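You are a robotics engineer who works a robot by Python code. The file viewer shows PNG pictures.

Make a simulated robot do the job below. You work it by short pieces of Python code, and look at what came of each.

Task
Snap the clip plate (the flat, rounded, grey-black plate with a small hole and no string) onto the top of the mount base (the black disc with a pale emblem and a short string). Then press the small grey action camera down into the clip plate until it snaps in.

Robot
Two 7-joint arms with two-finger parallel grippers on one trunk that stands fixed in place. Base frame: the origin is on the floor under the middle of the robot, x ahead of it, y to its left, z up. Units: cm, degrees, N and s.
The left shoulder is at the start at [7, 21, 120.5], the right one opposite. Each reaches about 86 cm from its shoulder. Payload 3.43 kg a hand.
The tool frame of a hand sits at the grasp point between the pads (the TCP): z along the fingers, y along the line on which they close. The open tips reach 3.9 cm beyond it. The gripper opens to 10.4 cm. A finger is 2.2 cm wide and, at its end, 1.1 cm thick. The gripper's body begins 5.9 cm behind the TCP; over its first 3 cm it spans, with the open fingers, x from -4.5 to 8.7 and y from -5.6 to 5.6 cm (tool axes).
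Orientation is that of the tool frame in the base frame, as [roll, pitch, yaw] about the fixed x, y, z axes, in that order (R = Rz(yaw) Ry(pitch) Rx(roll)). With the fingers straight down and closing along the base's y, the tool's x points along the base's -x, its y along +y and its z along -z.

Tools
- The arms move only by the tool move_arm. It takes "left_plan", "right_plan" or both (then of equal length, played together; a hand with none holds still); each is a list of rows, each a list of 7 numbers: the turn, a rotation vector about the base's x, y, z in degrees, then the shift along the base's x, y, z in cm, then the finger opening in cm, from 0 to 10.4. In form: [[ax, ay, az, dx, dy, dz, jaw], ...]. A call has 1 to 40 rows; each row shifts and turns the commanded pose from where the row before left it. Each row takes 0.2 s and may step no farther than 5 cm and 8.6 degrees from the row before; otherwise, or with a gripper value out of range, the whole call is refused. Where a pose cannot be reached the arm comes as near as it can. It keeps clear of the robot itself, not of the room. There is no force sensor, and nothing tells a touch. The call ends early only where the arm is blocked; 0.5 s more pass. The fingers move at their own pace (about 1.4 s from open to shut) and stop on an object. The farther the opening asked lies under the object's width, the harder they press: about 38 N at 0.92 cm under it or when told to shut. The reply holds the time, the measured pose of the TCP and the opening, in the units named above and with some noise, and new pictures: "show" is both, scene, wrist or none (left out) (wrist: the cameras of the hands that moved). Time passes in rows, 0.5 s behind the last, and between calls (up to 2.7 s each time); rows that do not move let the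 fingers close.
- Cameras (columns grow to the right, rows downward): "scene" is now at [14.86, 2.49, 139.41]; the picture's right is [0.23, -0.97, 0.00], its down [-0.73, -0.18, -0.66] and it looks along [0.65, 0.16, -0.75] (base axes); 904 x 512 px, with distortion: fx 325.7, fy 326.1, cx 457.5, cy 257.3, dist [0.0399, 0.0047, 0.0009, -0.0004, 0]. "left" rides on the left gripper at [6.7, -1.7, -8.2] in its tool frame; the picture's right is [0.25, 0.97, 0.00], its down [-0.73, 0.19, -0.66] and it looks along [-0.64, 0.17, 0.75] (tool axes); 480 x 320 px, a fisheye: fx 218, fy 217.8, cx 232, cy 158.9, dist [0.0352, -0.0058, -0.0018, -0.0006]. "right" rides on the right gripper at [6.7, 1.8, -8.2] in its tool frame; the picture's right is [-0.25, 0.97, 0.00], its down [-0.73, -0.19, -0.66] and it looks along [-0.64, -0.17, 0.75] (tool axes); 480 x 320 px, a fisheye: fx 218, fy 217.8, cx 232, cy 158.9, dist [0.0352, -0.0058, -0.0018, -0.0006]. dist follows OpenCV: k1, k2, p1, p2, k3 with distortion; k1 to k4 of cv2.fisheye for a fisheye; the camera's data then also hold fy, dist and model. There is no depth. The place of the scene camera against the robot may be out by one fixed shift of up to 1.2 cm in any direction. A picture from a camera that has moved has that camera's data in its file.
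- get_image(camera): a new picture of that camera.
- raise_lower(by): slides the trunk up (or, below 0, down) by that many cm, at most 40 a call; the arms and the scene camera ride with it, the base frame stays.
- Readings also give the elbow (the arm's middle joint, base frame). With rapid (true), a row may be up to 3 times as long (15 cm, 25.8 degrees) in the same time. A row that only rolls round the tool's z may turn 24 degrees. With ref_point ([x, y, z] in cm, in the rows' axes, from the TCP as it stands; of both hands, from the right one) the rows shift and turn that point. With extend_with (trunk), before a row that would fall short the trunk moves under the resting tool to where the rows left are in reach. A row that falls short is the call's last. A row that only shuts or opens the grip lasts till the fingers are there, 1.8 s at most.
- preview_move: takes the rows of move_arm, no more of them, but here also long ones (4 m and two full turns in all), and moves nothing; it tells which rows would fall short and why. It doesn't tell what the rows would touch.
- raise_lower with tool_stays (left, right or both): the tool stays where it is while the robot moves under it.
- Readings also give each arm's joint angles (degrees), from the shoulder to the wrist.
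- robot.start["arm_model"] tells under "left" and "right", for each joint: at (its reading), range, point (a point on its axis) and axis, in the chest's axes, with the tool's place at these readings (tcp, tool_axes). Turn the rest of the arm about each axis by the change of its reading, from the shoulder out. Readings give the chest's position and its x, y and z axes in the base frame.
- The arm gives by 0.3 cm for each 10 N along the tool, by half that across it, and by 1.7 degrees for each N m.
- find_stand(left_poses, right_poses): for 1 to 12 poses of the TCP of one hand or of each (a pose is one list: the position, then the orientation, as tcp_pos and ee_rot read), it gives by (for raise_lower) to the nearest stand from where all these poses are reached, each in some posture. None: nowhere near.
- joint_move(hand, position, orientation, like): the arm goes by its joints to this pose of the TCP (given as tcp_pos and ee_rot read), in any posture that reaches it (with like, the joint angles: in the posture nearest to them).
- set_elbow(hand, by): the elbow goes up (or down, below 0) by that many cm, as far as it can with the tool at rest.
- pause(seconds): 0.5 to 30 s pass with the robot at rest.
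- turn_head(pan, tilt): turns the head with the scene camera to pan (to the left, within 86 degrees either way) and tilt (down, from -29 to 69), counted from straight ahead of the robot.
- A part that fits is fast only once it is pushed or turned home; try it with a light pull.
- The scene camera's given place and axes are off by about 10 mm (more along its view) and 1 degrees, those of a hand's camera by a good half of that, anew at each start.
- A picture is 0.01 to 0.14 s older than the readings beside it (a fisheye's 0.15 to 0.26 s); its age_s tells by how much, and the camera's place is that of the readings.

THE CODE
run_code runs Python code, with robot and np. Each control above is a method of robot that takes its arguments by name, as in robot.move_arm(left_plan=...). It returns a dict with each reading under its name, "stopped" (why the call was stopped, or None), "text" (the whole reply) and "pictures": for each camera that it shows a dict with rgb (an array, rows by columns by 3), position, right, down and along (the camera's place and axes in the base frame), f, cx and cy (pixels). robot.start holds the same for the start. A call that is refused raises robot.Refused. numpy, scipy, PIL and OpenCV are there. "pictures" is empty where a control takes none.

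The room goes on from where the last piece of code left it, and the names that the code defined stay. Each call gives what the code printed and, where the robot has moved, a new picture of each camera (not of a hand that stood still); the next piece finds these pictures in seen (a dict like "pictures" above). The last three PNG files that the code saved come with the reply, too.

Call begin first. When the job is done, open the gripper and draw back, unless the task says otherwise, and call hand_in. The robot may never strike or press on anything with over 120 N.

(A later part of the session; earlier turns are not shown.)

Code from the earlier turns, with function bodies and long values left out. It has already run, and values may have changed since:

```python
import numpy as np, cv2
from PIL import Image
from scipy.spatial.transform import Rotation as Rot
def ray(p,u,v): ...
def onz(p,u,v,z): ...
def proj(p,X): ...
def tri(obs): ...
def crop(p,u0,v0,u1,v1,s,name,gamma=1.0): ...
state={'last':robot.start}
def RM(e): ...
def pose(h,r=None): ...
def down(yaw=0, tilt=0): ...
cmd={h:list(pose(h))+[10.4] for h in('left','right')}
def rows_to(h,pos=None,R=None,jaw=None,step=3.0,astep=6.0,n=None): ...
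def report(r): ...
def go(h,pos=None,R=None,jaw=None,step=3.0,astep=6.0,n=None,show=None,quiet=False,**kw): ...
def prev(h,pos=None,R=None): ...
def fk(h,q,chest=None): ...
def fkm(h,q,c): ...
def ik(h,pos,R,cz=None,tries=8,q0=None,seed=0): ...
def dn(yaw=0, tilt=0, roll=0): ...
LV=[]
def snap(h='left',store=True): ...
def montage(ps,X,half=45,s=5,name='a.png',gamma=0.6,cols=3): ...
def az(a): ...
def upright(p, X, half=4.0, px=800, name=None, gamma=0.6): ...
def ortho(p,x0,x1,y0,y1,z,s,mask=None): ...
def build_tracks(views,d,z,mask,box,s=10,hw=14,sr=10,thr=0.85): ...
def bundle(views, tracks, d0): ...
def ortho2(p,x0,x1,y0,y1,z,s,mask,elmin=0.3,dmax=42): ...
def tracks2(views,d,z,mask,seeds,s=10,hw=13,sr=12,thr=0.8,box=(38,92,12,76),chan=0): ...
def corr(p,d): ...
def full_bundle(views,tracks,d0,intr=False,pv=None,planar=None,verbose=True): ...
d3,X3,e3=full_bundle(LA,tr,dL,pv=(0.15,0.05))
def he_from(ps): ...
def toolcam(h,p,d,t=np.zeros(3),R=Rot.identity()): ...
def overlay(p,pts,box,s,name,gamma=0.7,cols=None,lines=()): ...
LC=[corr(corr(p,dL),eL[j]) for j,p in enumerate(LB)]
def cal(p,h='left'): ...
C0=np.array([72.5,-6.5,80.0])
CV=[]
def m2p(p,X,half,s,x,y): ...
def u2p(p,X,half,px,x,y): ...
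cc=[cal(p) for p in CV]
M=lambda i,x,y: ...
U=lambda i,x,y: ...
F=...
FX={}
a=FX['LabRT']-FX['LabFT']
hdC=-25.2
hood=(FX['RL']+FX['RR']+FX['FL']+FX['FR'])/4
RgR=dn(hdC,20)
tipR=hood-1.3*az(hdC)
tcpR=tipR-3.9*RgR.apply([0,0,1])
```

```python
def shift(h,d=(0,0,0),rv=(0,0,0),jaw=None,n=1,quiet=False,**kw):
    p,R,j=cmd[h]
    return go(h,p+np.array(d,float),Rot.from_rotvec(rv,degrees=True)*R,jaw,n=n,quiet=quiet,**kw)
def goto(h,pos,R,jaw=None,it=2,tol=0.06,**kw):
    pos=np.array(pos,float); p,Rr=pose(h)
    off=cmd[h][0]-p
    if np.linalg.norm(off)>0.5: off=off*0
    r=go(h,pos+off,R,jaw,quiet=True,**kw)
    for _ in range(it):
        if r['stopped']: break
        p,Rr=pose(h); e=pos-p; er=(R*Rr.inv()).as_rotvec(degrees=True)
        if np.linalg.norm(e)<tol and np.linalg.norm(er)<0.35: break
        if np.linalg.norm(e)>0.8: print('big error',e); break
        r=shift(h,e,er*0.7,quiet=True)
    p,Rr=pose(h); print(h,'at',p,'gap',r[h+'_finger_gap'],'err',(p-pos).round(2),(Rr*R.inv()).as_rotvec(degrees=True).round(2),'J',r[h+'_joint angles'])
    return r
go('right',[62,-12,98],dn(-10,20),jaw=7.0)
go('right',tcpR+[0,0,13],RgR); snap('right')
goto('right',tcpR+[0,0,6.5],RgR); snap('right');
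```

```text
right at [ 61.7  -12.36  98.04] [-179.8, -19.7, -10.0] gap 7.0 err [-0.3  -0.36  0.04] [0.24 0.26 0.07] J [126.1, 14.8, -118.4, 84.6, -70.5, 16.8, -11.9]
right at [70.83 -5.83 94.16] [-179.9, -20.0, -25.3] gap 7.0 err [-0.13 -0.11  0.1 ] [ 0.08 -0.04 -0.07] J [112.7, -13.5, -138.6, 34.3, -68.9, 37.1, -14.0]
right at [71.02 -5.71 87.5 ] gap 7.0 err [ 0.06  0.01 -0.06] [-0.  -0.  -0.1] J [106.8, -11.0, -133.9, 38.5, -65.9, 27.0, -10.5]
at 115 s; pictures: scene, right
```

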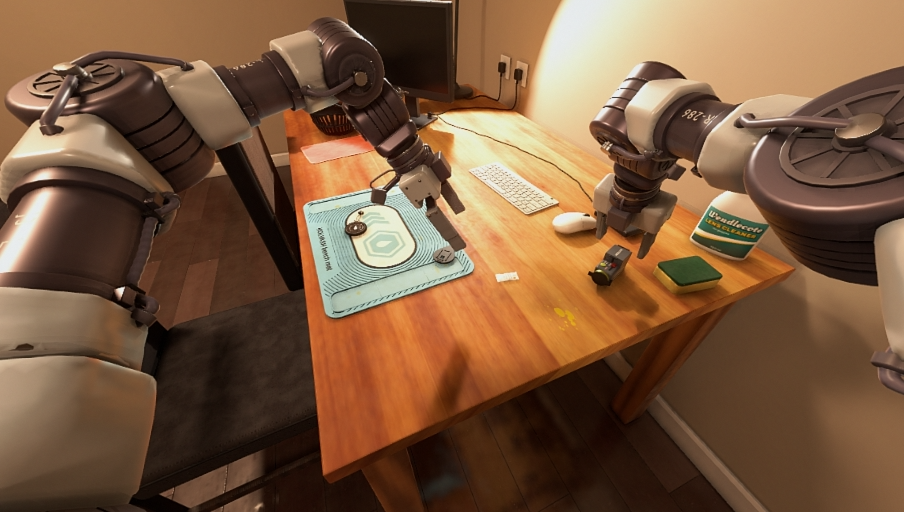

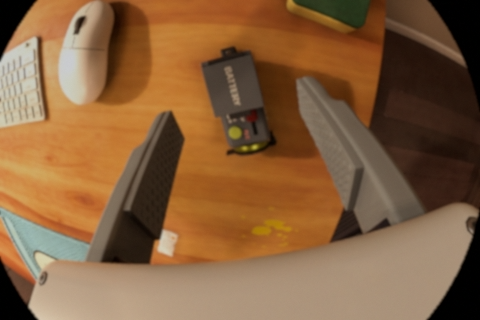

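```python
goto('right',tcpR,RgR,step=1.5); p=snap('right'); q=snap('left',False)
crop(p,120,30,360,240,4,'a.png',0.8)
crop(robot.get_image(camera='scene')['pictures']['scene'],560,200,680,310,8,'b.png',0.8)
```

```text
right at [70.98 -5.82 81.01] gap 7.0 err [ 0.02 -0.1  -0.05] [-0.  -0.  -0.1] J [99.2, -10.5, -130.1, 35.8, -65.0, 19.2, -12.1]
at 119 s; pictures: scene, right, a.png, b.png
```

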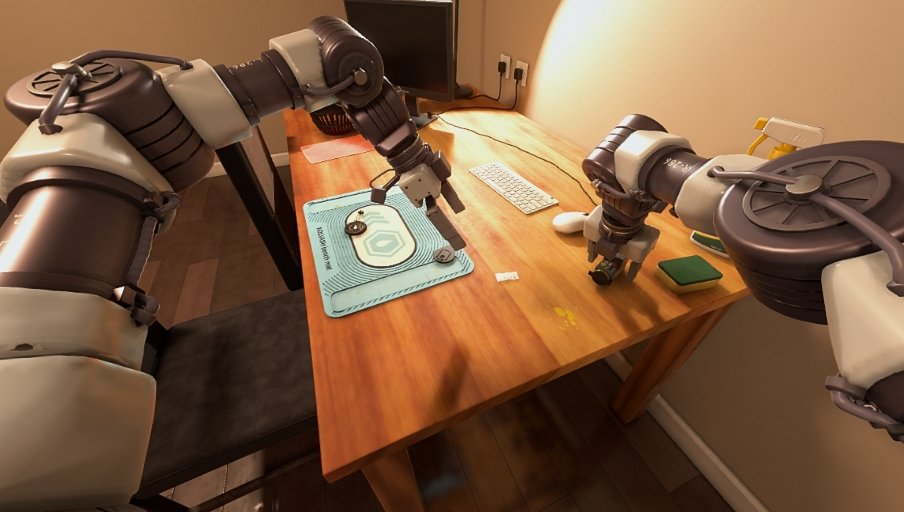

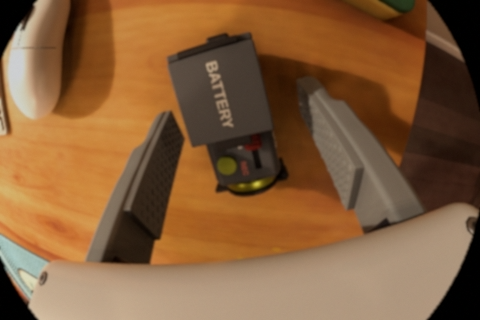

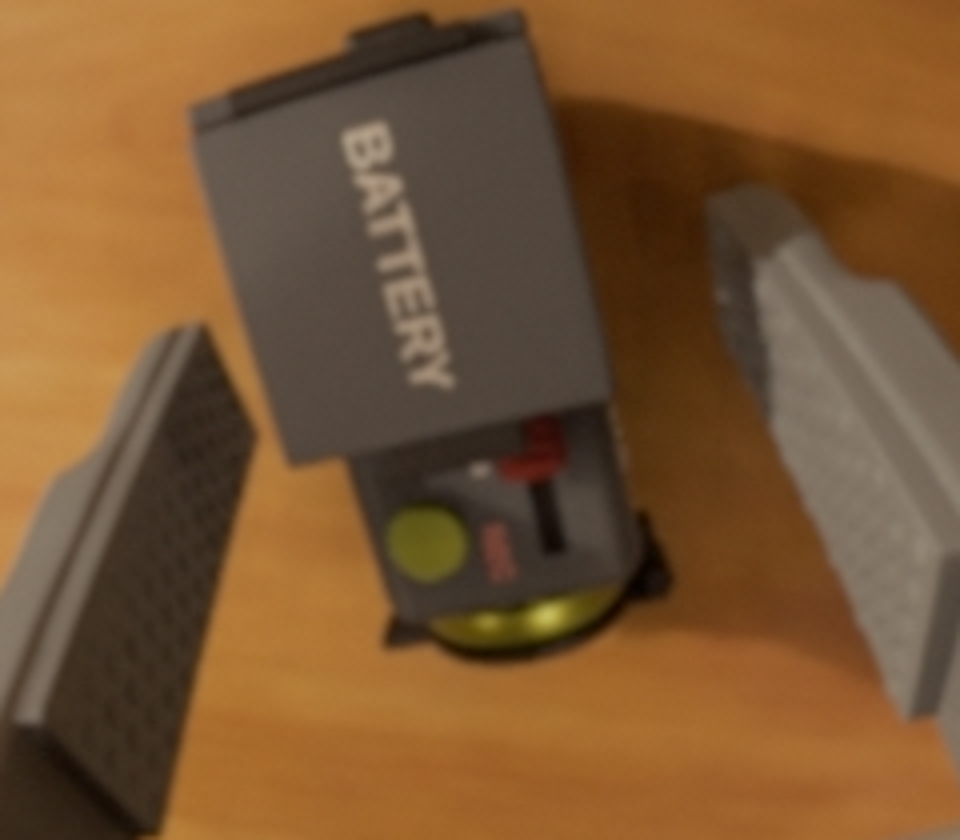

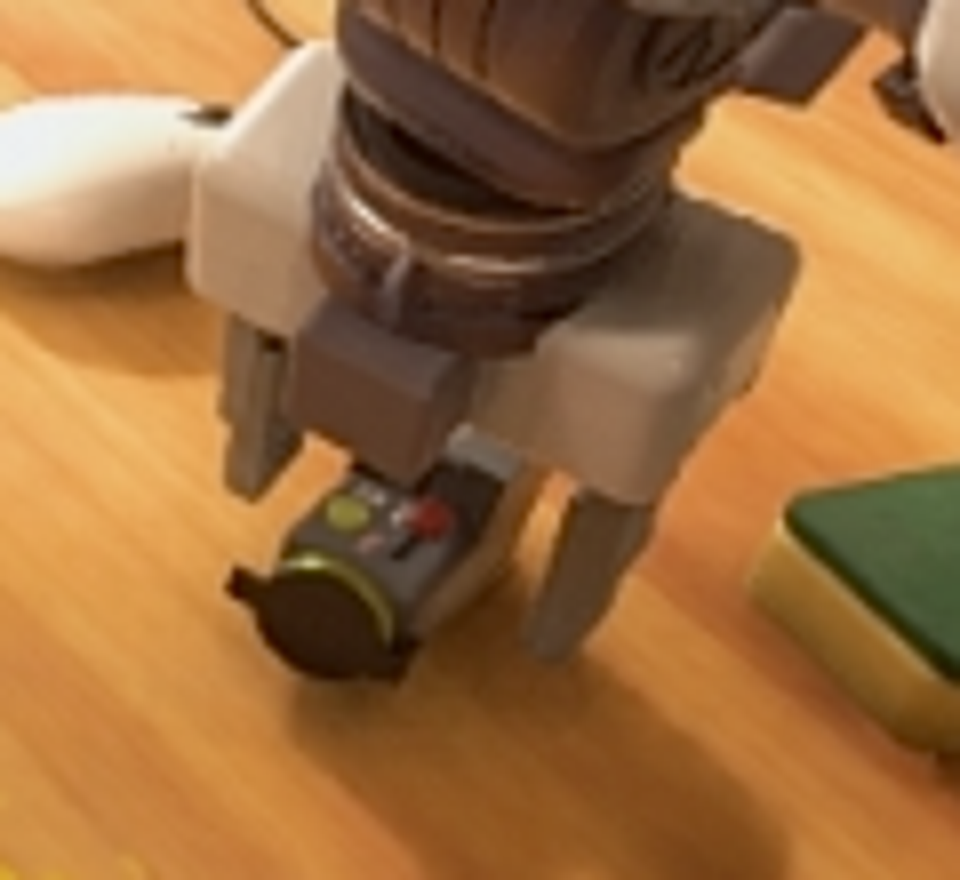

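```python
go('right',jaw=4.2); go('right',jaw=2.8); go('right',n=2)
pre_lift=pose('right'); snap('right')
shift('right',[0,0,3],step=1); snap('right')
shift('right',[-2,0,8],step=2); snap('right');
```

```text
right at [71.02 -5.86 81.04] [-180.0, -19.9, -25.0] gap 4.2 err [-0.3  -0.28  0.22] [0.04 0.09 0.06] J [99.2, -10.6, -130.4, 35.4, -65.0, 19.6, -12.5]
right at [70.99 -5.85 80.97] [179.8, -19.8, -24.9] gap 3.6 err [-0.33 -0.27  0.15] [-0.09  0.26  0.09] J [99.0, -10.9, -130.8, 34.9, -65.1, 20.0, -12.7]
right at [71.   -5.85 80.97] [179.8, -19.8, -24.9] gap 3.6 err [-0.32 -0.27  0.15] [-0.09  0.26  0.09] J [99.0, -11.0, -130.8, 34.8, -65.1, 20.0, -12.7]
right at [71.1  -5.79 83.99] [179.8, -19.8, -24.9] gap 3.6 err [-0.22 -0.21  0.17] [-0.09  0.26  0.09] J [102.0, -11.2, -130.7, 34.6, -67.2, 22.4, -13.8]
right at [69.04 -5.71 92.01] [179.8, -19.8, -24.9] gap 3.6 err [-0.28 -0.13  0.19] [-0.09  0.26  0.09] J [111.9, -7.8, -124.5, 43.9, -74.2, 22.3, -13.2]
at 125 s; pictures: scene, right
```

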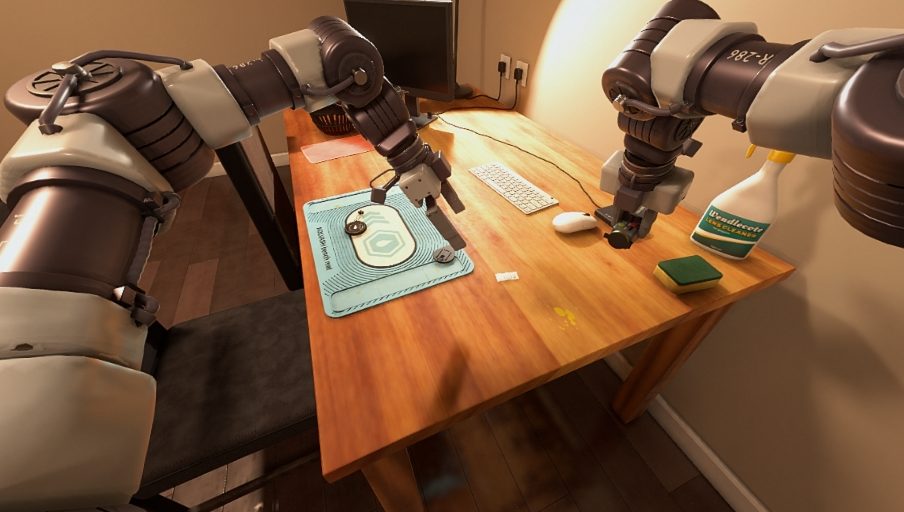

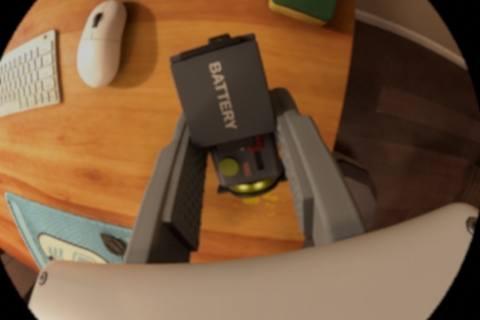

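```python
go('right',[58,-10,100],dn(0,30))
for a,t in((60,80),(70,85),(50,85)):
    prev('right',[52,-2,102],dn(a,t))
    print(ik('right',[52,-2,102],dn(a,t),q0=state['last']['right_joint angles'],tries=1))
prev('left',[57,20,99],down(-105,55))
```

```text
right at [ 57.5  -10.23 100.19] [179.9, -29.9, -0.1] gap 3.6 err [-0.5  -0.23  0.19] [-0.09  0.1  -0.15] J [130.4, 20.0, -113.2, 105.5, -68.7, 4.2, -5.6]
every row is in reach
[(17.0, [101.0, 51.0, -105.0, 127.0, -1.0, -15.0, -86.0], [32.0, -47.0, 110.0])]
every row is in reach
[(23.0, [96.0, 52.0, -105.0, 121.0, 6.0, 2.0, -92.0], [32.0, -47.0, 109.0])]
every row is in reach
[(11.0, [90.0, 51.0, -96.0, 133.0, 2.0, -32.0, -92.0], [32.0, -46.0, 106.0])]
every row is in reach
at 127 s; pictures: scene, right
```

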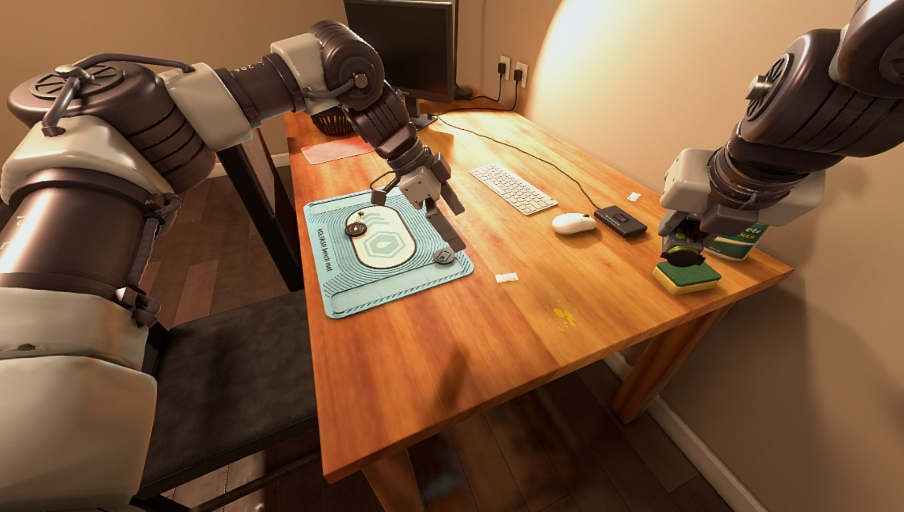

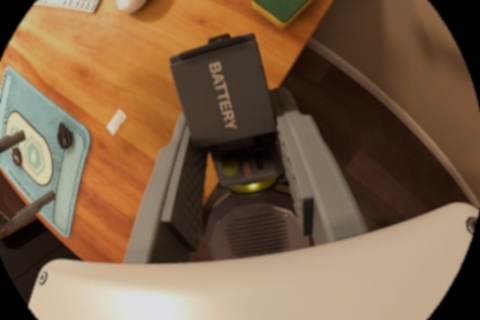

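```python
go('left',[57,22,99],down(-100,55))
go('right',[52,-2,102],dn(72,90))
p=snap('left',False); UV=[(p,pose('right'))]
```

```text
left at [56.98 22.06 99.08] [-179.7, 55.2, 80.0] gap 10.42 err [-0.02  0.06  0.08] [-0.17  0.2  -0.25] J [110.2, 41.3, -108.8, 63.8, -69.8, 69.1, 26.3]
right at [ 51.8   -2.09 102.05] [97.7, -89.9, 154.1] gap 3.6 err [-0.2  -0.09  0.05] [-0.04 -0.09 -0.2 ] J [89.8, 52.3, -101.3, 119.6, 9.5, 5.0, -96.1]
at 135 s; pictures: scene, right, left
```

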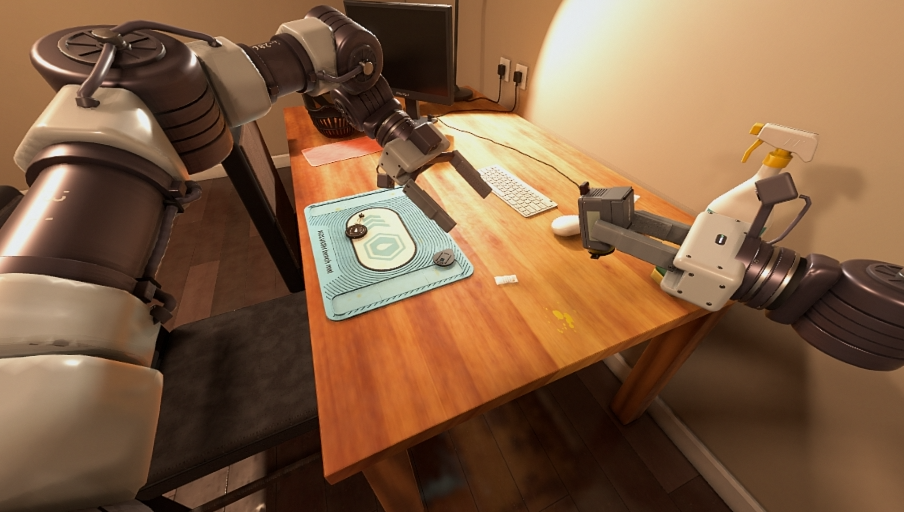

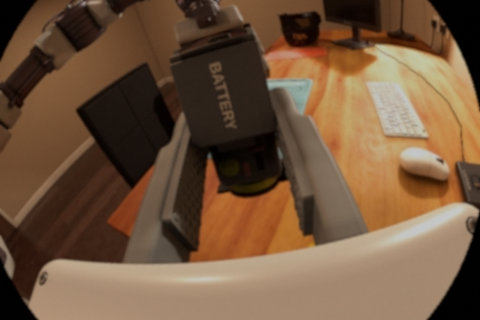

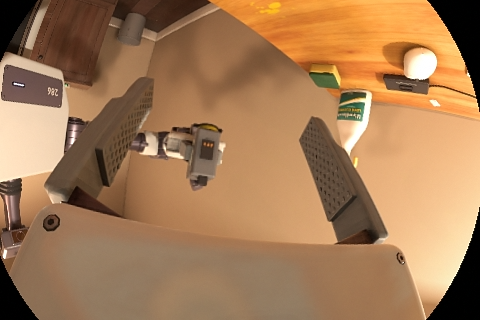

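```python
def snapU():
    p=snap('left',False); UV.append((p,pose('right'))); return p
go('left',[55,12,100.5],down(-100,55)); snapU()
go('left',[55,11,102.5],down(-100,40)); snapU()
go('left',[51,11,101],down(-70,50)); snapU()
tU=pose('right')[0]+pose('right')[1].apply([0,0,4.8])
ims=[upright(cal(p),tU,half=5.5,px=600,gamma=0.7) for p,_ in UV]
Image.fromarray(np.vstack([np.hstack(ims[:2]),np.hstack(ims[2:])])).save('a.png')
```

```text
left at [ 54.93  11.89 100.46] [-179.7, 55.1, 80.0] gap 10.42 err [-0.07 -0.11 -0.04] [-0.07  0.19 -0.25] J [99.9, 41.8, -83.6, 81.1, -65.7, 50.2, 48.7]
left at [ 54.82  11.16 102.52] [-179.8, 40.1, 80.0] gap 10.42 err [-0.18  0.16  0.02] [-0.07  0.17 -0.13] J [113.6, 34.5, -94.4, 79.6, -71.8, 48.2, 49.9]
left at [ 50.77  10.91 101.03] [-179.6, 50.3, 110.1] gap 10.42 err [-0.23 -0.09  0.03] [-0.37  0.14 -0.21] J [100.8, 54.2, -77.4, 116.2, -54.2, 16.7, 95.8]
at 141 s; pictures: scene, left, a.png
```

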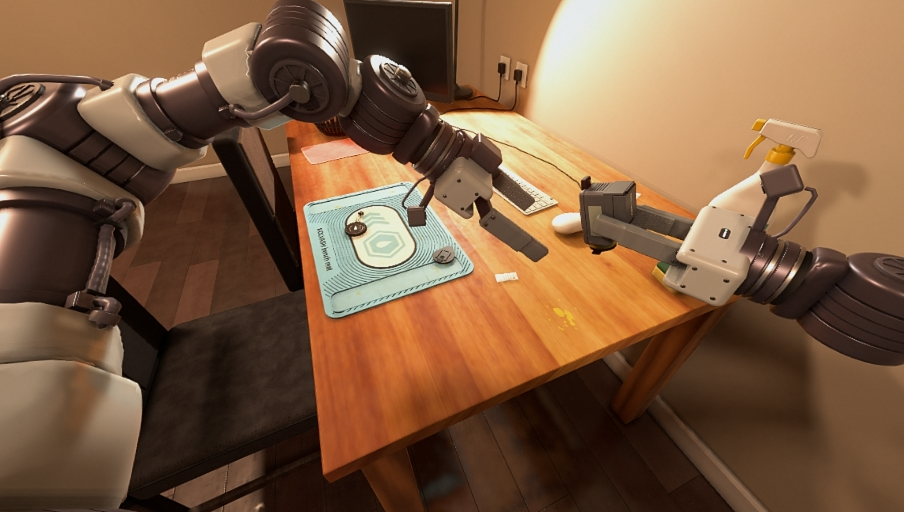

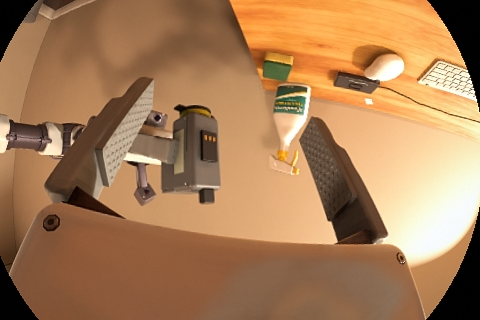

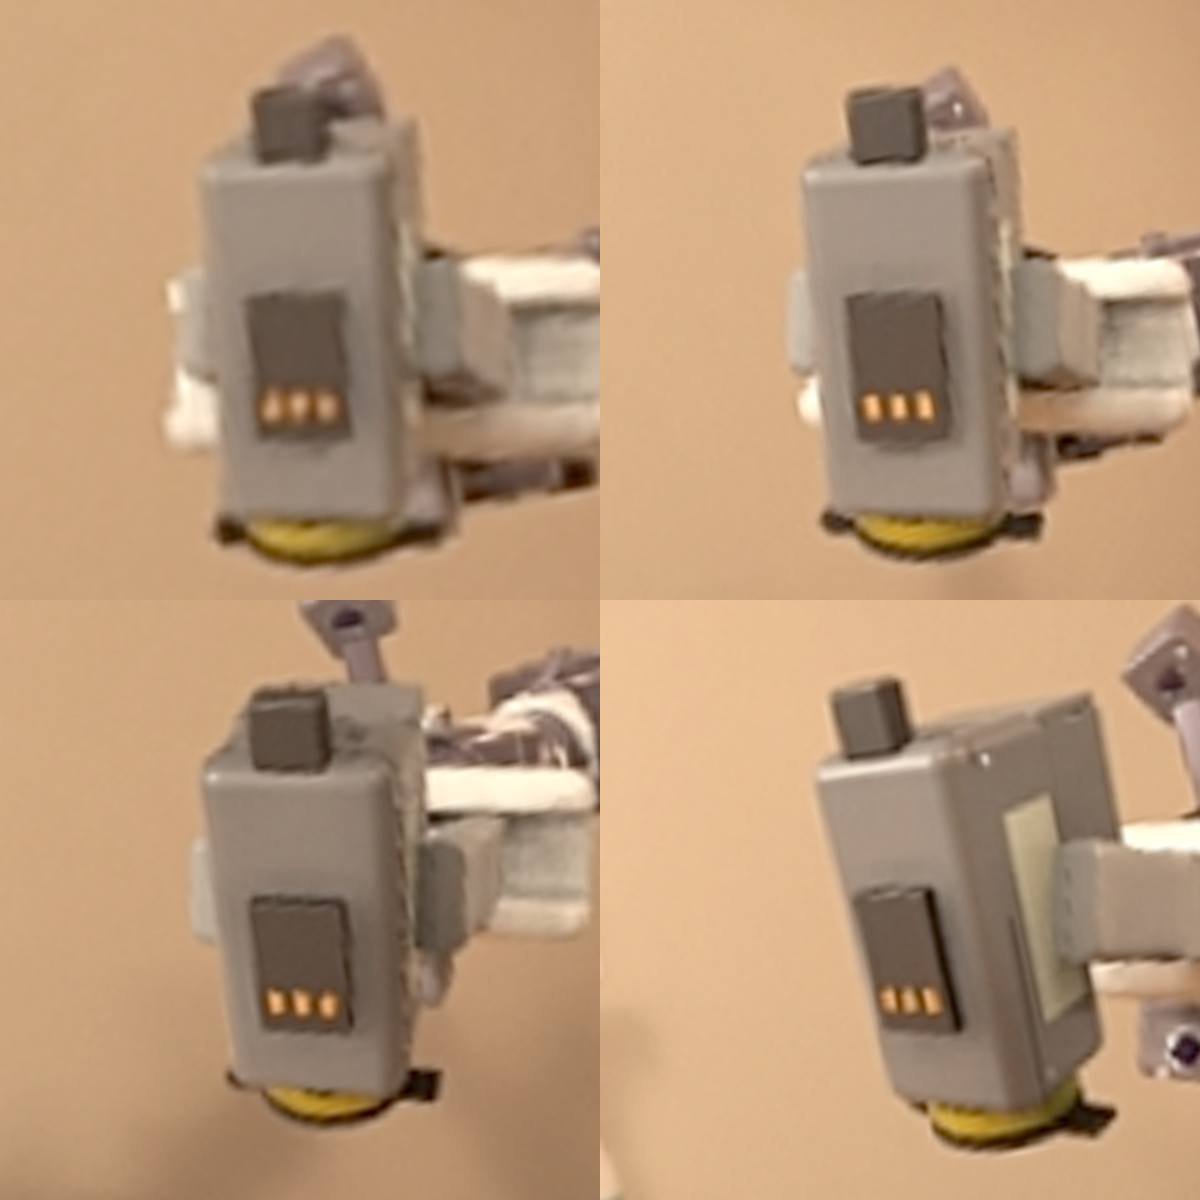

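```python
uc=[cal(p) for p,_ in UV]
UU=lambda i,x,y:u2p(uc[i],tU,5.5,600,x%600,y%600)
G=dict(TL=[UU(0,248,295),UU(1,847,295),UU(2,252,903),UU(3,855,893)],TR=[UU(0,340,292),UU(1,940,293),UU(2,338,903),UU(3,922,890)],
 BL=[UU(0,257,438),UU(1,858,440),UU(2,262,1028),UU(3,888,1028)],BR=[UU(0,345,437),UU(1,946,437),UU(2,347,1030),UU(3,948,1030)],
 gold=[UU(0,299,408),UU(1,899,407),UU(2,302,1003),UU(3,910,1001)],lugTL=[UU(1,848,92),UU(2,250,697),UU(3,833,688)],lugBL=[UU(1,853,162),UU(2,253,768),UU(3,845,755)],
 hoodRR=[UU(1,1015,130),UU(2,420,687),UU(3,1090,693)])
tr_,Rr_=pose('right'); RO=Rot.from_euler('z',-24.9,degrees=True); O0=np.array([hood[0],hood[1],76.0])
def w2o(X): return RO.inv().apply(pre_lift[0]+pre_lift[1].apply(Rr_.inv().apply(X-tr_))-O0)
def o2w(X): return tr_+Rr_.apply(pre_lift[1].inv().apply(O0+RO.apply(X)-pre_lift[0]))
for k,o in G.items():
    X,e=tri(o); print(k,w2o(X).round(2),np.abs(e).max())
print('tcp',w2o(tr_))
for k in FX: print(k,RO.inv().apply(FX[k]-O0).round(2))
def planeview(p,f,xr,yr,s,gamma=0.7):
    gx,gy=np.meshgrid(np.arange(xr[0],xr[1],1/s),np.arange(yr[1],yr[0],-1/s))
    uv=proj(p,f(gx.ravel(),gy.ravel())).reshape(gx.shape+(2,)).astype(np.float32)
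    im=cv2.remap(p['rgb'],uv[...,0],uv[...,1],cv2.INTER_CUBIC); return (255*(im/255.)**gamma).astype(np.uint8)
ims=[planeview(c,lambda x,y:o2w(np.stack([x,y,0*x],1)),(-7,5),(-3,3),50) for c in uc]
ims+= [planeview(uc[3],lambda x,y:o2w(np.stack([x,0*x+s_,y],1)),(-7,5),(-.5,5.5),50) for s_ in(-1.8,-0.9)]
Image.fromarray(np.vstack([np.hstack(ims[i:i+2]) for i in(0,2,4)])).save('a.png')
```

```text
TL [-0.76 -0.96  0.16] 1.2
TR [-0.73  0.71  0.14] 0.7
BL [-3.53 -1.01  0.2 ] 1.0
BR [-3.39  0.69  0.01] 1.2
gold [-2.88 -0.15  0.1 ] 0.8
lugTL [ 2.92 -0.75  0.65] 1.4
lugBL [ 1.69 -0.76  0.55] 1.6
hoodRR [1.65 1.62 5.44] 1.1
tcp [-2.54639777 -0.08446542  4.97      ]
RL [1.93 1.69 5.27]
RR [ 1.97 -1.71  5.27]
FL [-1.91  1.71  5.4 ]
FR [-1.99 -1.69  5.36]
Y [-3.73  0.96  3.77]
Red [-2.7  -0.6   4.15]
LabFB [-3.52  1.74  1.26]
LabFT [-3.54  1.78  2.83]
LabRB [0.89 1.6  1.23]
LabRT [0.5  1.76 2.89]
at 141 s; pictures: a.png
```

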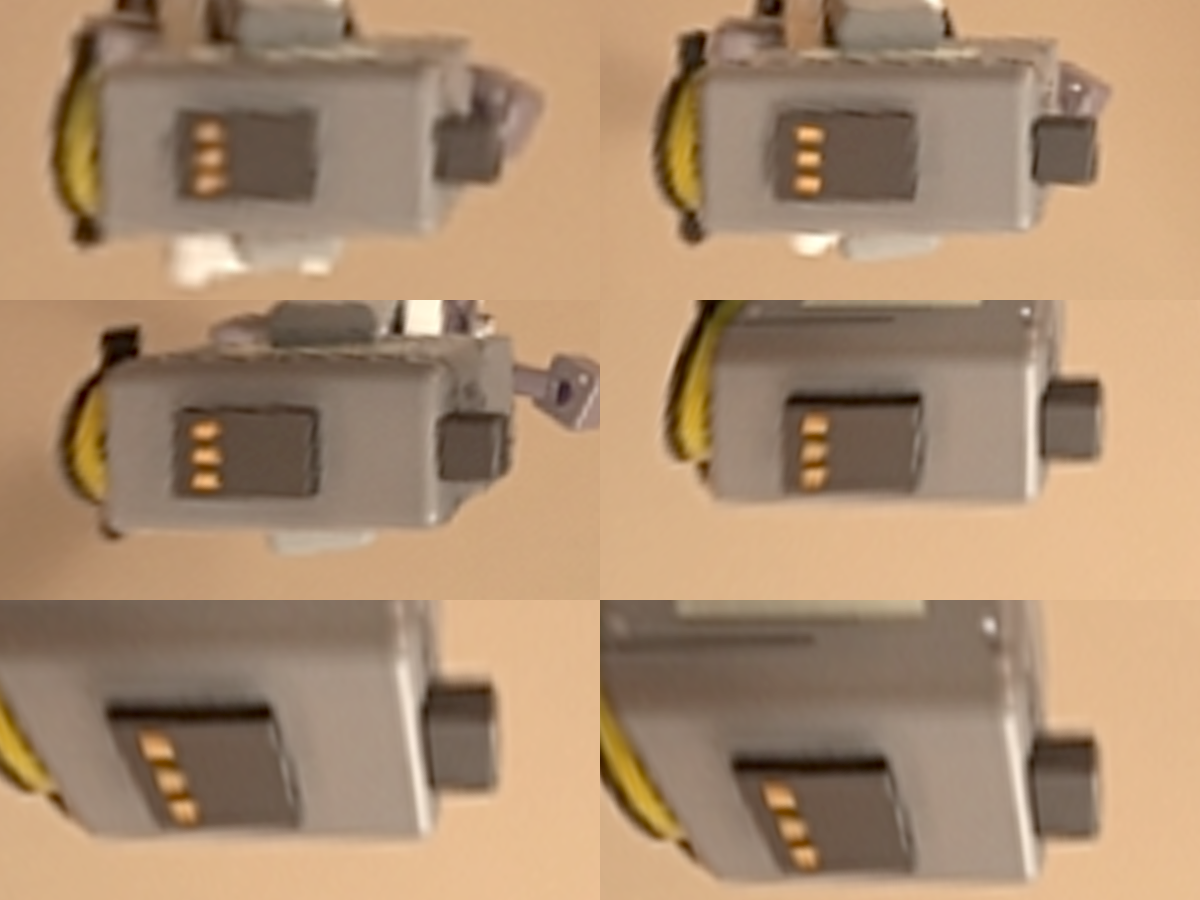

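```python
go('left',[57,22,102],down(-95,45))
prev('right',[60,-3,102],dn(20,90))
print(ik('right',[60,-3,102],dn(20,90),q0=state['last']['right_joint angles'],tries=1))
```

```text
left at [ 56.91  22.04 101.91] [-179.8, 45.4, 85.0] gap 10.42 err [-0.09  0.04 -0.09] [-0.39  0.18 -0.14] J [118.1, 41.5, -109.9, 69.5, -70.5, 60.7, 36.4]
every row is in reach
[(20.0, [78.0, 34.0, -95.0, 124.0, 38.0, -66.0, -127.0], [38.0, -38.0, 100.0])]
at 143 s; pictures: scene, right, left
```

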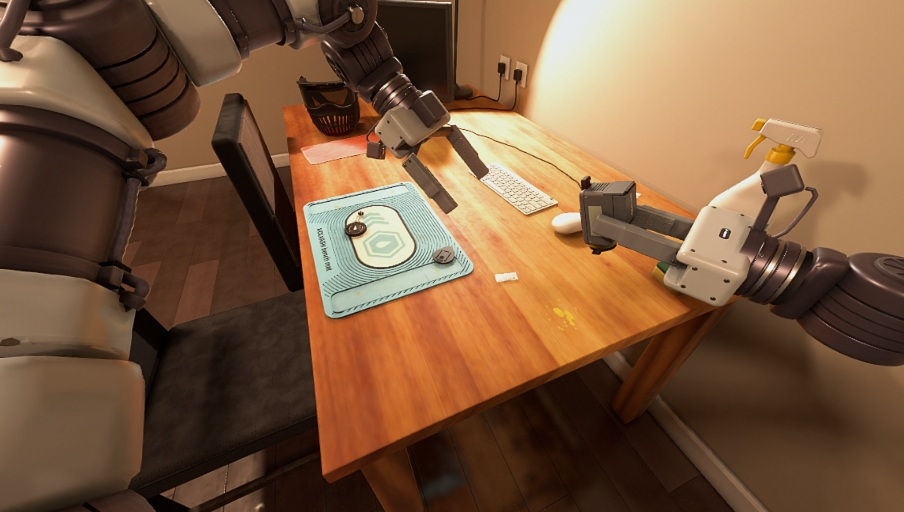

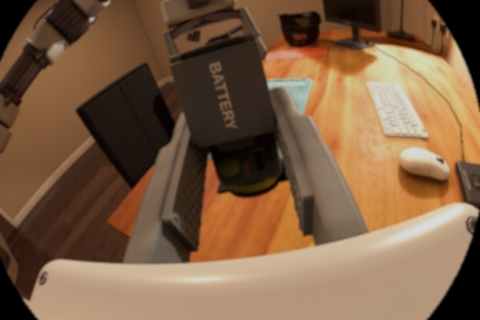

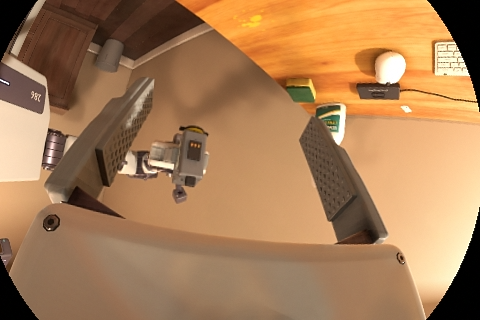

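```python
go('right',[60,-3,102],dn(20,90))
go('left',[62,14,102],down(-82,48)); snapU()
go('left',[63,8.5,102],down(-80,48)); snapU()
tr_,Rr_=pose('right')
uc=[cal(p) for p,_ in UV]
def o2wi(i,X):
    t,R=UV[i][1]; return t+R.apply(pre_lift[1].inv().apply(O0+RO.apply(X)-pre_lift[0]))
for i in(4,5): print(w2o(uc[i]['position']))
ims=[planeview(uc[i],lambda x,y:o2wi(i,np.stack([x,0*x+s_,y],1)),(-7,4),(-1,6),60) for i in(4,5) for s_ in(1.65,0.75)]
Image.fromarray(np.vstack([np.hstack(ims[i:i+2]) for i in(0,2)])).save('a.png')
```

```text
right at [ 59.76  -3.01 102.13] [109.1, -89.6, 90.7] gap 3.6 err [-0.24 -0.01  0.13] [-0.4  -0.01 -0.2 ] J [81.3, 34.5, -96.8, 125.3, 37.8, -67.1, -124.9]
left at [ 61.9   13.95 102.18] [-179.5, 48.2, 97.9] gap 10.42 err [-0.1  -0.05  0.18] [-0.24  0.3  -0.47] J [108.3, 38.0, -91.6, 72.1, -62.7, 43.0, 60.2]
left at [ 62.86   8.47 102.13] [179.9, 48.0, 99.7] gap 10.42 err [-0.14 -0.03  0.13] [ 0.01 -0.07 -0.23] J [106.2, 33.3, -88.8, 74.0, -58.9, 36.2, 68.1]
[ 1.25593885 26.09826909 -2.73157405]
[ 0.70517058 20.67904813 -1.4018938 ]
at 149 s; pictures: scene, right, left, a.png
```

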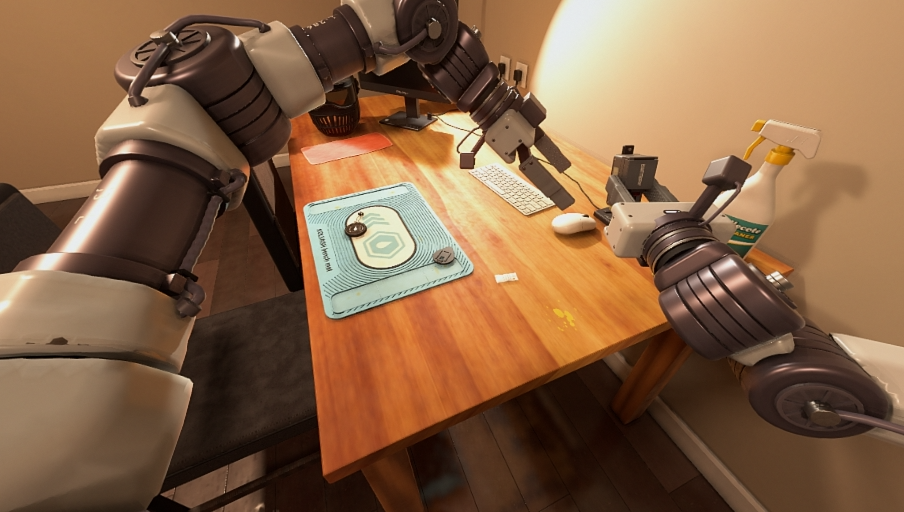

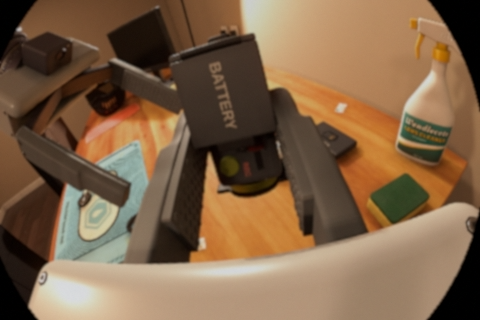

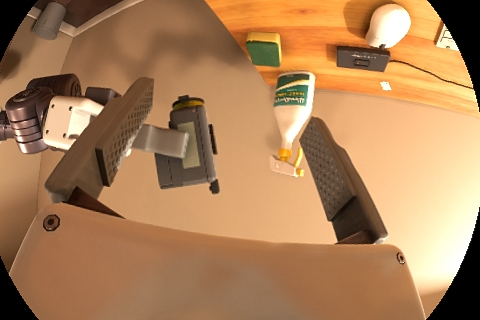

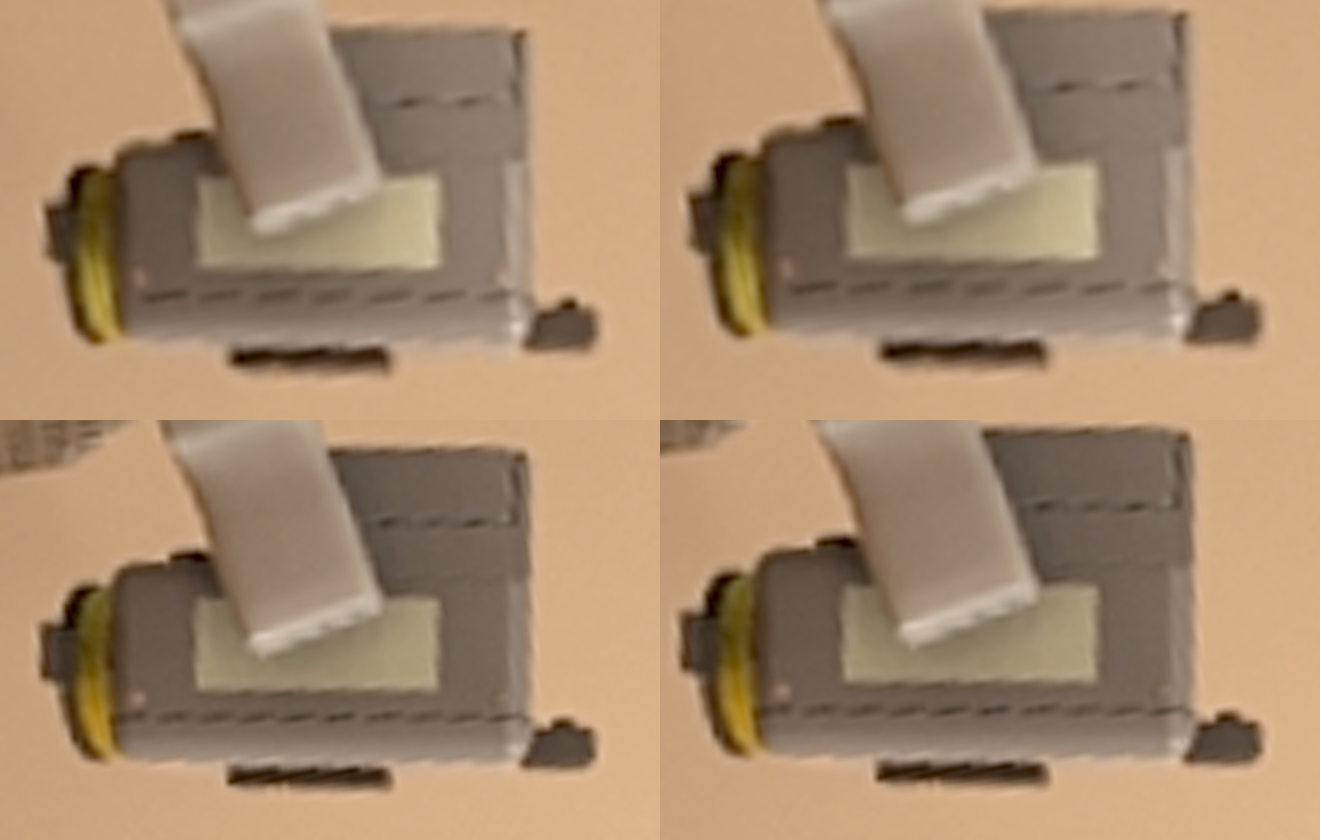

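```python
go('left',[60,30,102],down(-80,35))
go('left',[60,42,96],dn(20,22,-90),astep=8)
go('right',[58,-5,100],dn(10,45))
Rpl=Rot.from_euler('z',30,degrees=True)*pre_lift[1]
tpl=np.array([52,13,pre_lift[0][2]])
prev('right',tpl+[0,0,6],Rpl)
go('right',tpl+[0,0,8],Rpl)
```

```text
left at [ 59.95  29.99 101.94] [-180.0, 35.1, 99.9] gap 10.42 err [-0.05 -0.01 -0.06] [-0.1  -0.02 -0.1 ] J [123.7, 39.9, -121.1, 60.1, -73.9, 56.6, 37.0]
left at [60.02 41.98 95.85] [158.4, 0.2, 110.0] gap 10.42 err [ 0.02 -0.02 -0.15] [-0.32  0.31 -0.  ] J [128.0, 48.0, -125.2, 84.2, -72.9, 7.7, 53.1]
right at [ 57.68  -5.2  100.09] [179.8, -45.1, 10.1] gap 3.6 err [-0.32 -0.2   0.09] [-0.12 -0.12 -0.04] J [123.6, 20.2, -104.3, 114.6, -70.3, -17.6, -5.5]
every row is in reach
right at [51.89 12.71 89.11] [179.7, -20.1, 5.3] gap 3.6 err [-0.11 -0.29  0.14] [-0.07 -0.31  0.17] J [115.7, -13.2, -107.1, 83.9, -70.5, 7.0, 2.6]
at 159 s; pictures: scene, right, left
```

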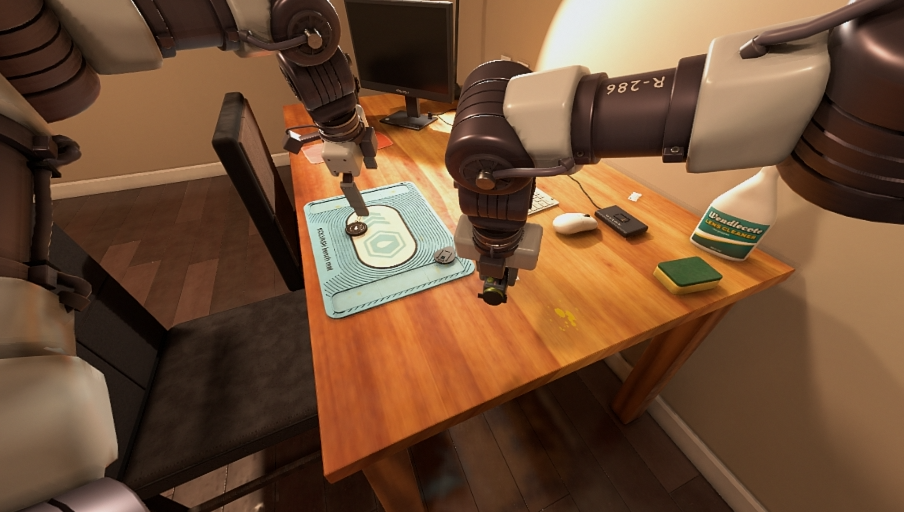

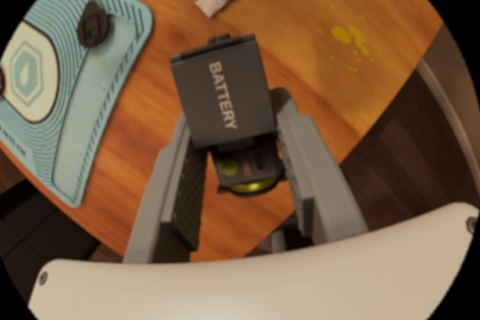

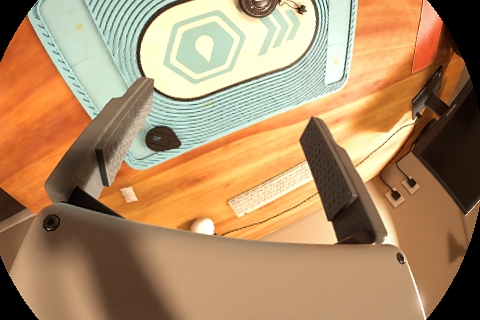

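```python
goto('right',tpl+[0,0,1.0],Rpl,step=1.5)
for i in range(4): shift('right',[0,0,-0.3],n=2)
```

```text
right at [52.06 13.1  81.97] gap 3.6 err [0.06 0.1  0.  ] [-0.1   0.09 -0.33] J [107.6, -15.1, -111.7, 82.2, -67.2, 0.4, 3.2]
right at [51.99 13.   81.66] [179.9, -19.8, 4.9] gap 3.6 err [-0.36 -0.19  0.16] [ 0.17 -0.06 -0.07] J [107.2, -15.1, -111.9, 82.2, -67.0, -0.1, 3.3]
right at [52.02 12.92 81.28] [179.9, -19.8, 4.9] gap 3.6 err [-0.33 -0.27  0.08] [ 0.17 -0.06 -0.07] J [106.8, -15.1, -112.1, 82.1, -66.8, -0.4, 3.2]
right at [52.16 12.92 81.03] [179.8, -19.6, 5.0] gap 3.6 err [-0.19 -0.27  0.13] [ 0.05  0.14 -0.01] J [106.5, -15.2, -112.3, 82.0, -66.7, -0.6, 3.2]
right at [52.14 12.88 81.02] [179.9, -19.9, 4.9] gap 3.6 err [-0.21 -0.31  0.42] [ 0.17 -0.16 -0.07] J [106.4, -15.2, -112.4, 82.0, -66.7, -0.8, 3.2]
at 164 s; pictures: scene, right
```

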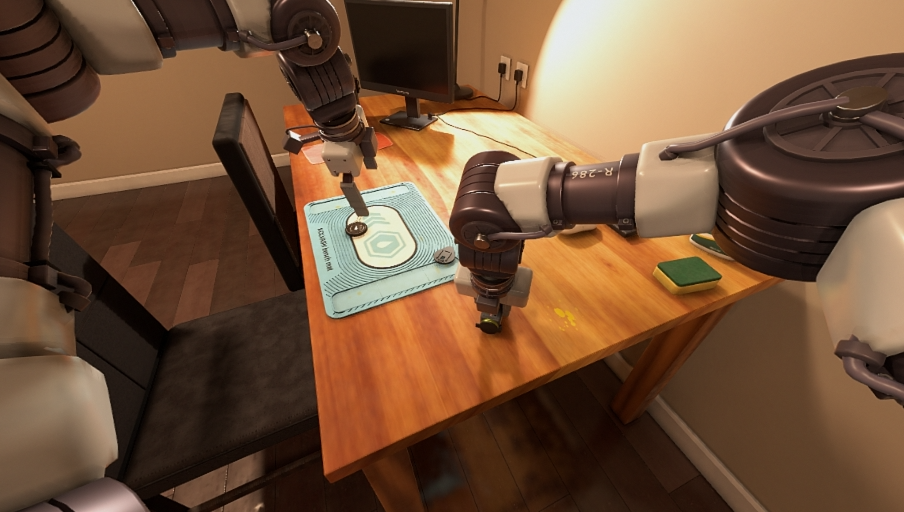

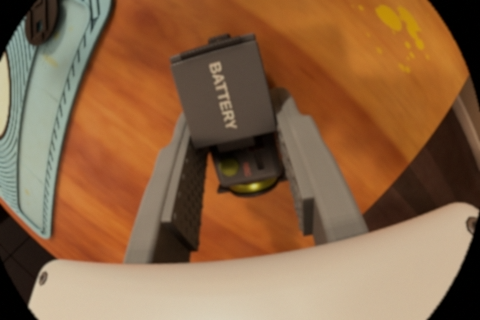

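```python
shift('right',[0,0,0.22],n=2); put_down=pose('right')
go('right',jaw=4.4); go('right',jaw=7.0)
shift('right',[0,0,10],step=2)
go('right',[52,-12,100],dn(10,25))
```

```text
right at [52.14 12.89 81.02] [179.8, -19.9, 4.9] gap 3.6 err [-0.21 -0.3   0.2 ] [ 0.08 -0.16 -0.11] J [106.4, -15.3, -112.4, 81.9, -66.8, -0.7, 3.2]
right at [52.01 12.85 80.81] [179.7, -19.8, 4.9] gap 4.36 err [-0.34 -0.34 -0.01] [-0.02 -0.07 -0.14] J [106.4, -15.3, -112.4, 81.9, -66.8, -0.7, 3.3]
right at [52.03 12.9  80.82] [179.6, -19.7, 4.9] gap 6.96 err [-0.32 -0.29 -0.  ] [-0.12  0.02 -0.17] J [106.4, -15.5, -112.4, 81.7, -66.8, -0.6, 3.1]
right at [51.9  12.97 90.78] [179.7, -19.8, 5.0] gap 6.96 err [-0.45 -0.22 -0.04] [-0.02 -0.07 -0.04] J [117.2, -13.5, -106.2, 82.3, -71.6, 9.2, 1.8]
right at [ 51.71 -12.24 100.09] [-180.0, -24.7, 10.2] gap 6.96 err [-0.29 -0.24  0.09] [-0.05  0.3   0.2 ] J [132.1, 28.9, -108.7, 117.0, -69.8, 9.3, -11.7]
at 170 s; pictures: scene, right
```

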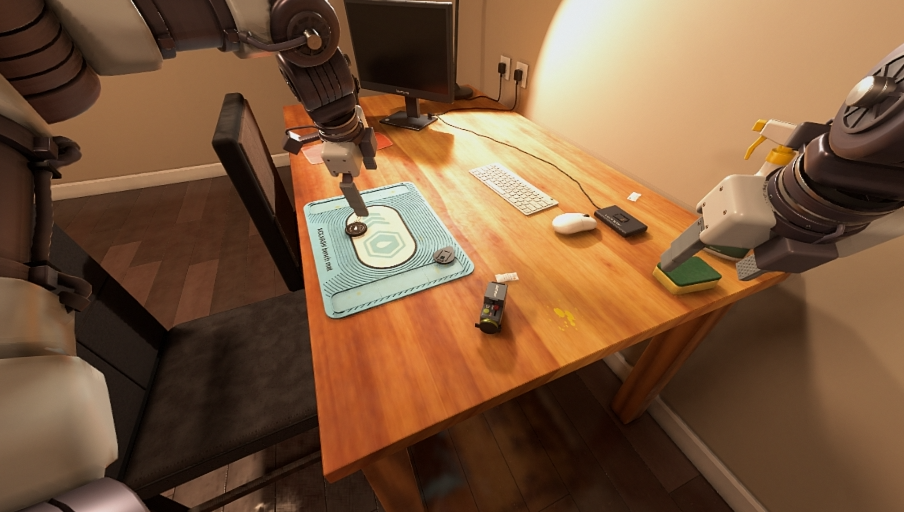

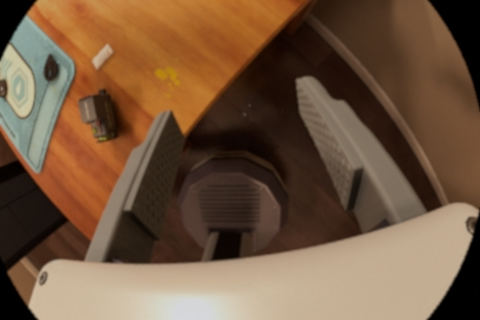

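```python
LC_old=[corr(corr(p,d3),e3[j]) for j,p in enumerate(LV[:16])]
def o2p(j,x0,y1,z,x,y,s=50,W=400):
    X=[x0+(x%W)/s,y1-(y%W)/s,z]; return (LC[j],)+tuple(proj(LC_old[j],X)[0])
Bd=dict(N=[(10,181,141),(11,580,142),(12,978,143),(13,177,542),(14,578,541),(15,977,541)],
 W=[(10,93,194),(11,495,196),(12,892,198),(13,90,596),(14,489,595),(15,890,594)],
 S=[(10,161,298),(11,560,297),(12,957,299),(13,155,697),(14,555,698),(15,955,696)],
 E=[(11,645,245),(12,1043,245),(13,241,644),(14,641,643),(15,1042,643)],
 tip=[(12,1004,199),(13,204,597),(14,605,596),(15,1003,594)])
BX={}
for k,o in Bd.items():
    BX[k],e=tri([o2p(j,62.5,56.7,77.1,x,y) for j,x,y in o]); print(k,BX[k].round(2),np.abs(e).max())
Bc=np.mean([BX[k] for k in'NWSE'],0); print(Bc, np.degrees(np.arctan2(*(BX['tip']-Bc)[1::-1])), np.degrees(np.arctan2(*(BX['N']+BX['E']-BX['S']-BX['W'])[1::-1])))
Pd=dict(NW=[(0,95,169),(1,493,169),(2,896,172),(3,94,576),(4,492,570),(5,888,569)],SE=[(0,147,218),(1,545,218),(2,949,220),(3,145,621),(4,546,616),(5,941,616)],
 NE=[(0,149,171),(1,546,171),(2,950,175),(3,146,578),(4,547,571),(5,943,570)],SW=[(0,93,215),(1,491,215),(2,894,218),(3,92,618),(4,490,613),(5,887,613)])
PX={}
for k,o in Pd.items():
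    PX[k],e=tri([o2p(j,61.5,32,76.9,x,y) for j,x,y in o]); print(k,PX[k].round(2),np.abs(e).max())
def circ(c,r,z,n=60): 
    a=np.linspace(0,2*np.pi,n); return np.stack([c[0]+r*np.cos(a),c[1]+r*np.sin(a),np.full(n,z)],1)
def upov(p,X,lines,half=4.0,px=800,gamma=0.6):
    im=upright(p,X,half,px,gamma=gamma).copy()
    o=np.array(p['position']); f=np.array(X,float)-o; D=np.linalg.norm(f); f/=D
    r=np.cross(f,[0,0,1.]); r/=np.linalg.norm(r); d=np.cross(f,r)
    for L,c in lines:
        Q=np.array(L)-o; k=D/(Q@f); uv=np.stack([(Q@r*k/half+1)/2*(px-1),(Q@d*k/half+1)/2*(px-1)],1)
        cv2.polylines(im,[(uv*16).astype(np.int32)],False,c,1,cv2.LINE_AA,4)
    return im
Pc=np.array([64.6,28.1,76.8])
a=upov(LC[6],Pc,[(circ(Pc,2.4,76.85),(255,0,0)),(circ(Pc,2.4,76.25),(0,255,0))],3.8,700)
b=upov(LC[9],Bc,[(circ(Bc,2.6,77.1),(255,0,0)),(circ(Bc,2.6,76.25),(0,255,0))],3.8,700)
Image.fromarray(np.hstack([a,b])).save('a.png')
```

```text
N [66.24 53.78 77.03] 0.3
W [64.5  52.72 77.06] 0.2
S [65.79 50.69 77.06] 0.3
E [67.51 51.75 77.02] 0.3
tip [66.76 52.69 77.04] 0.4
[66.01212551 52.23530262 77.04366601] 31.30038474959607 31.502226791871138
NW [63.39 28.5  76.67] 0.6
SE [64.44 27.54 76.68] 0.8
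NE [64.47 28.45 76.66] 0.6
SW [63.35 27.6  76.68] 0.7
at 170 s; pictures: a.png
```

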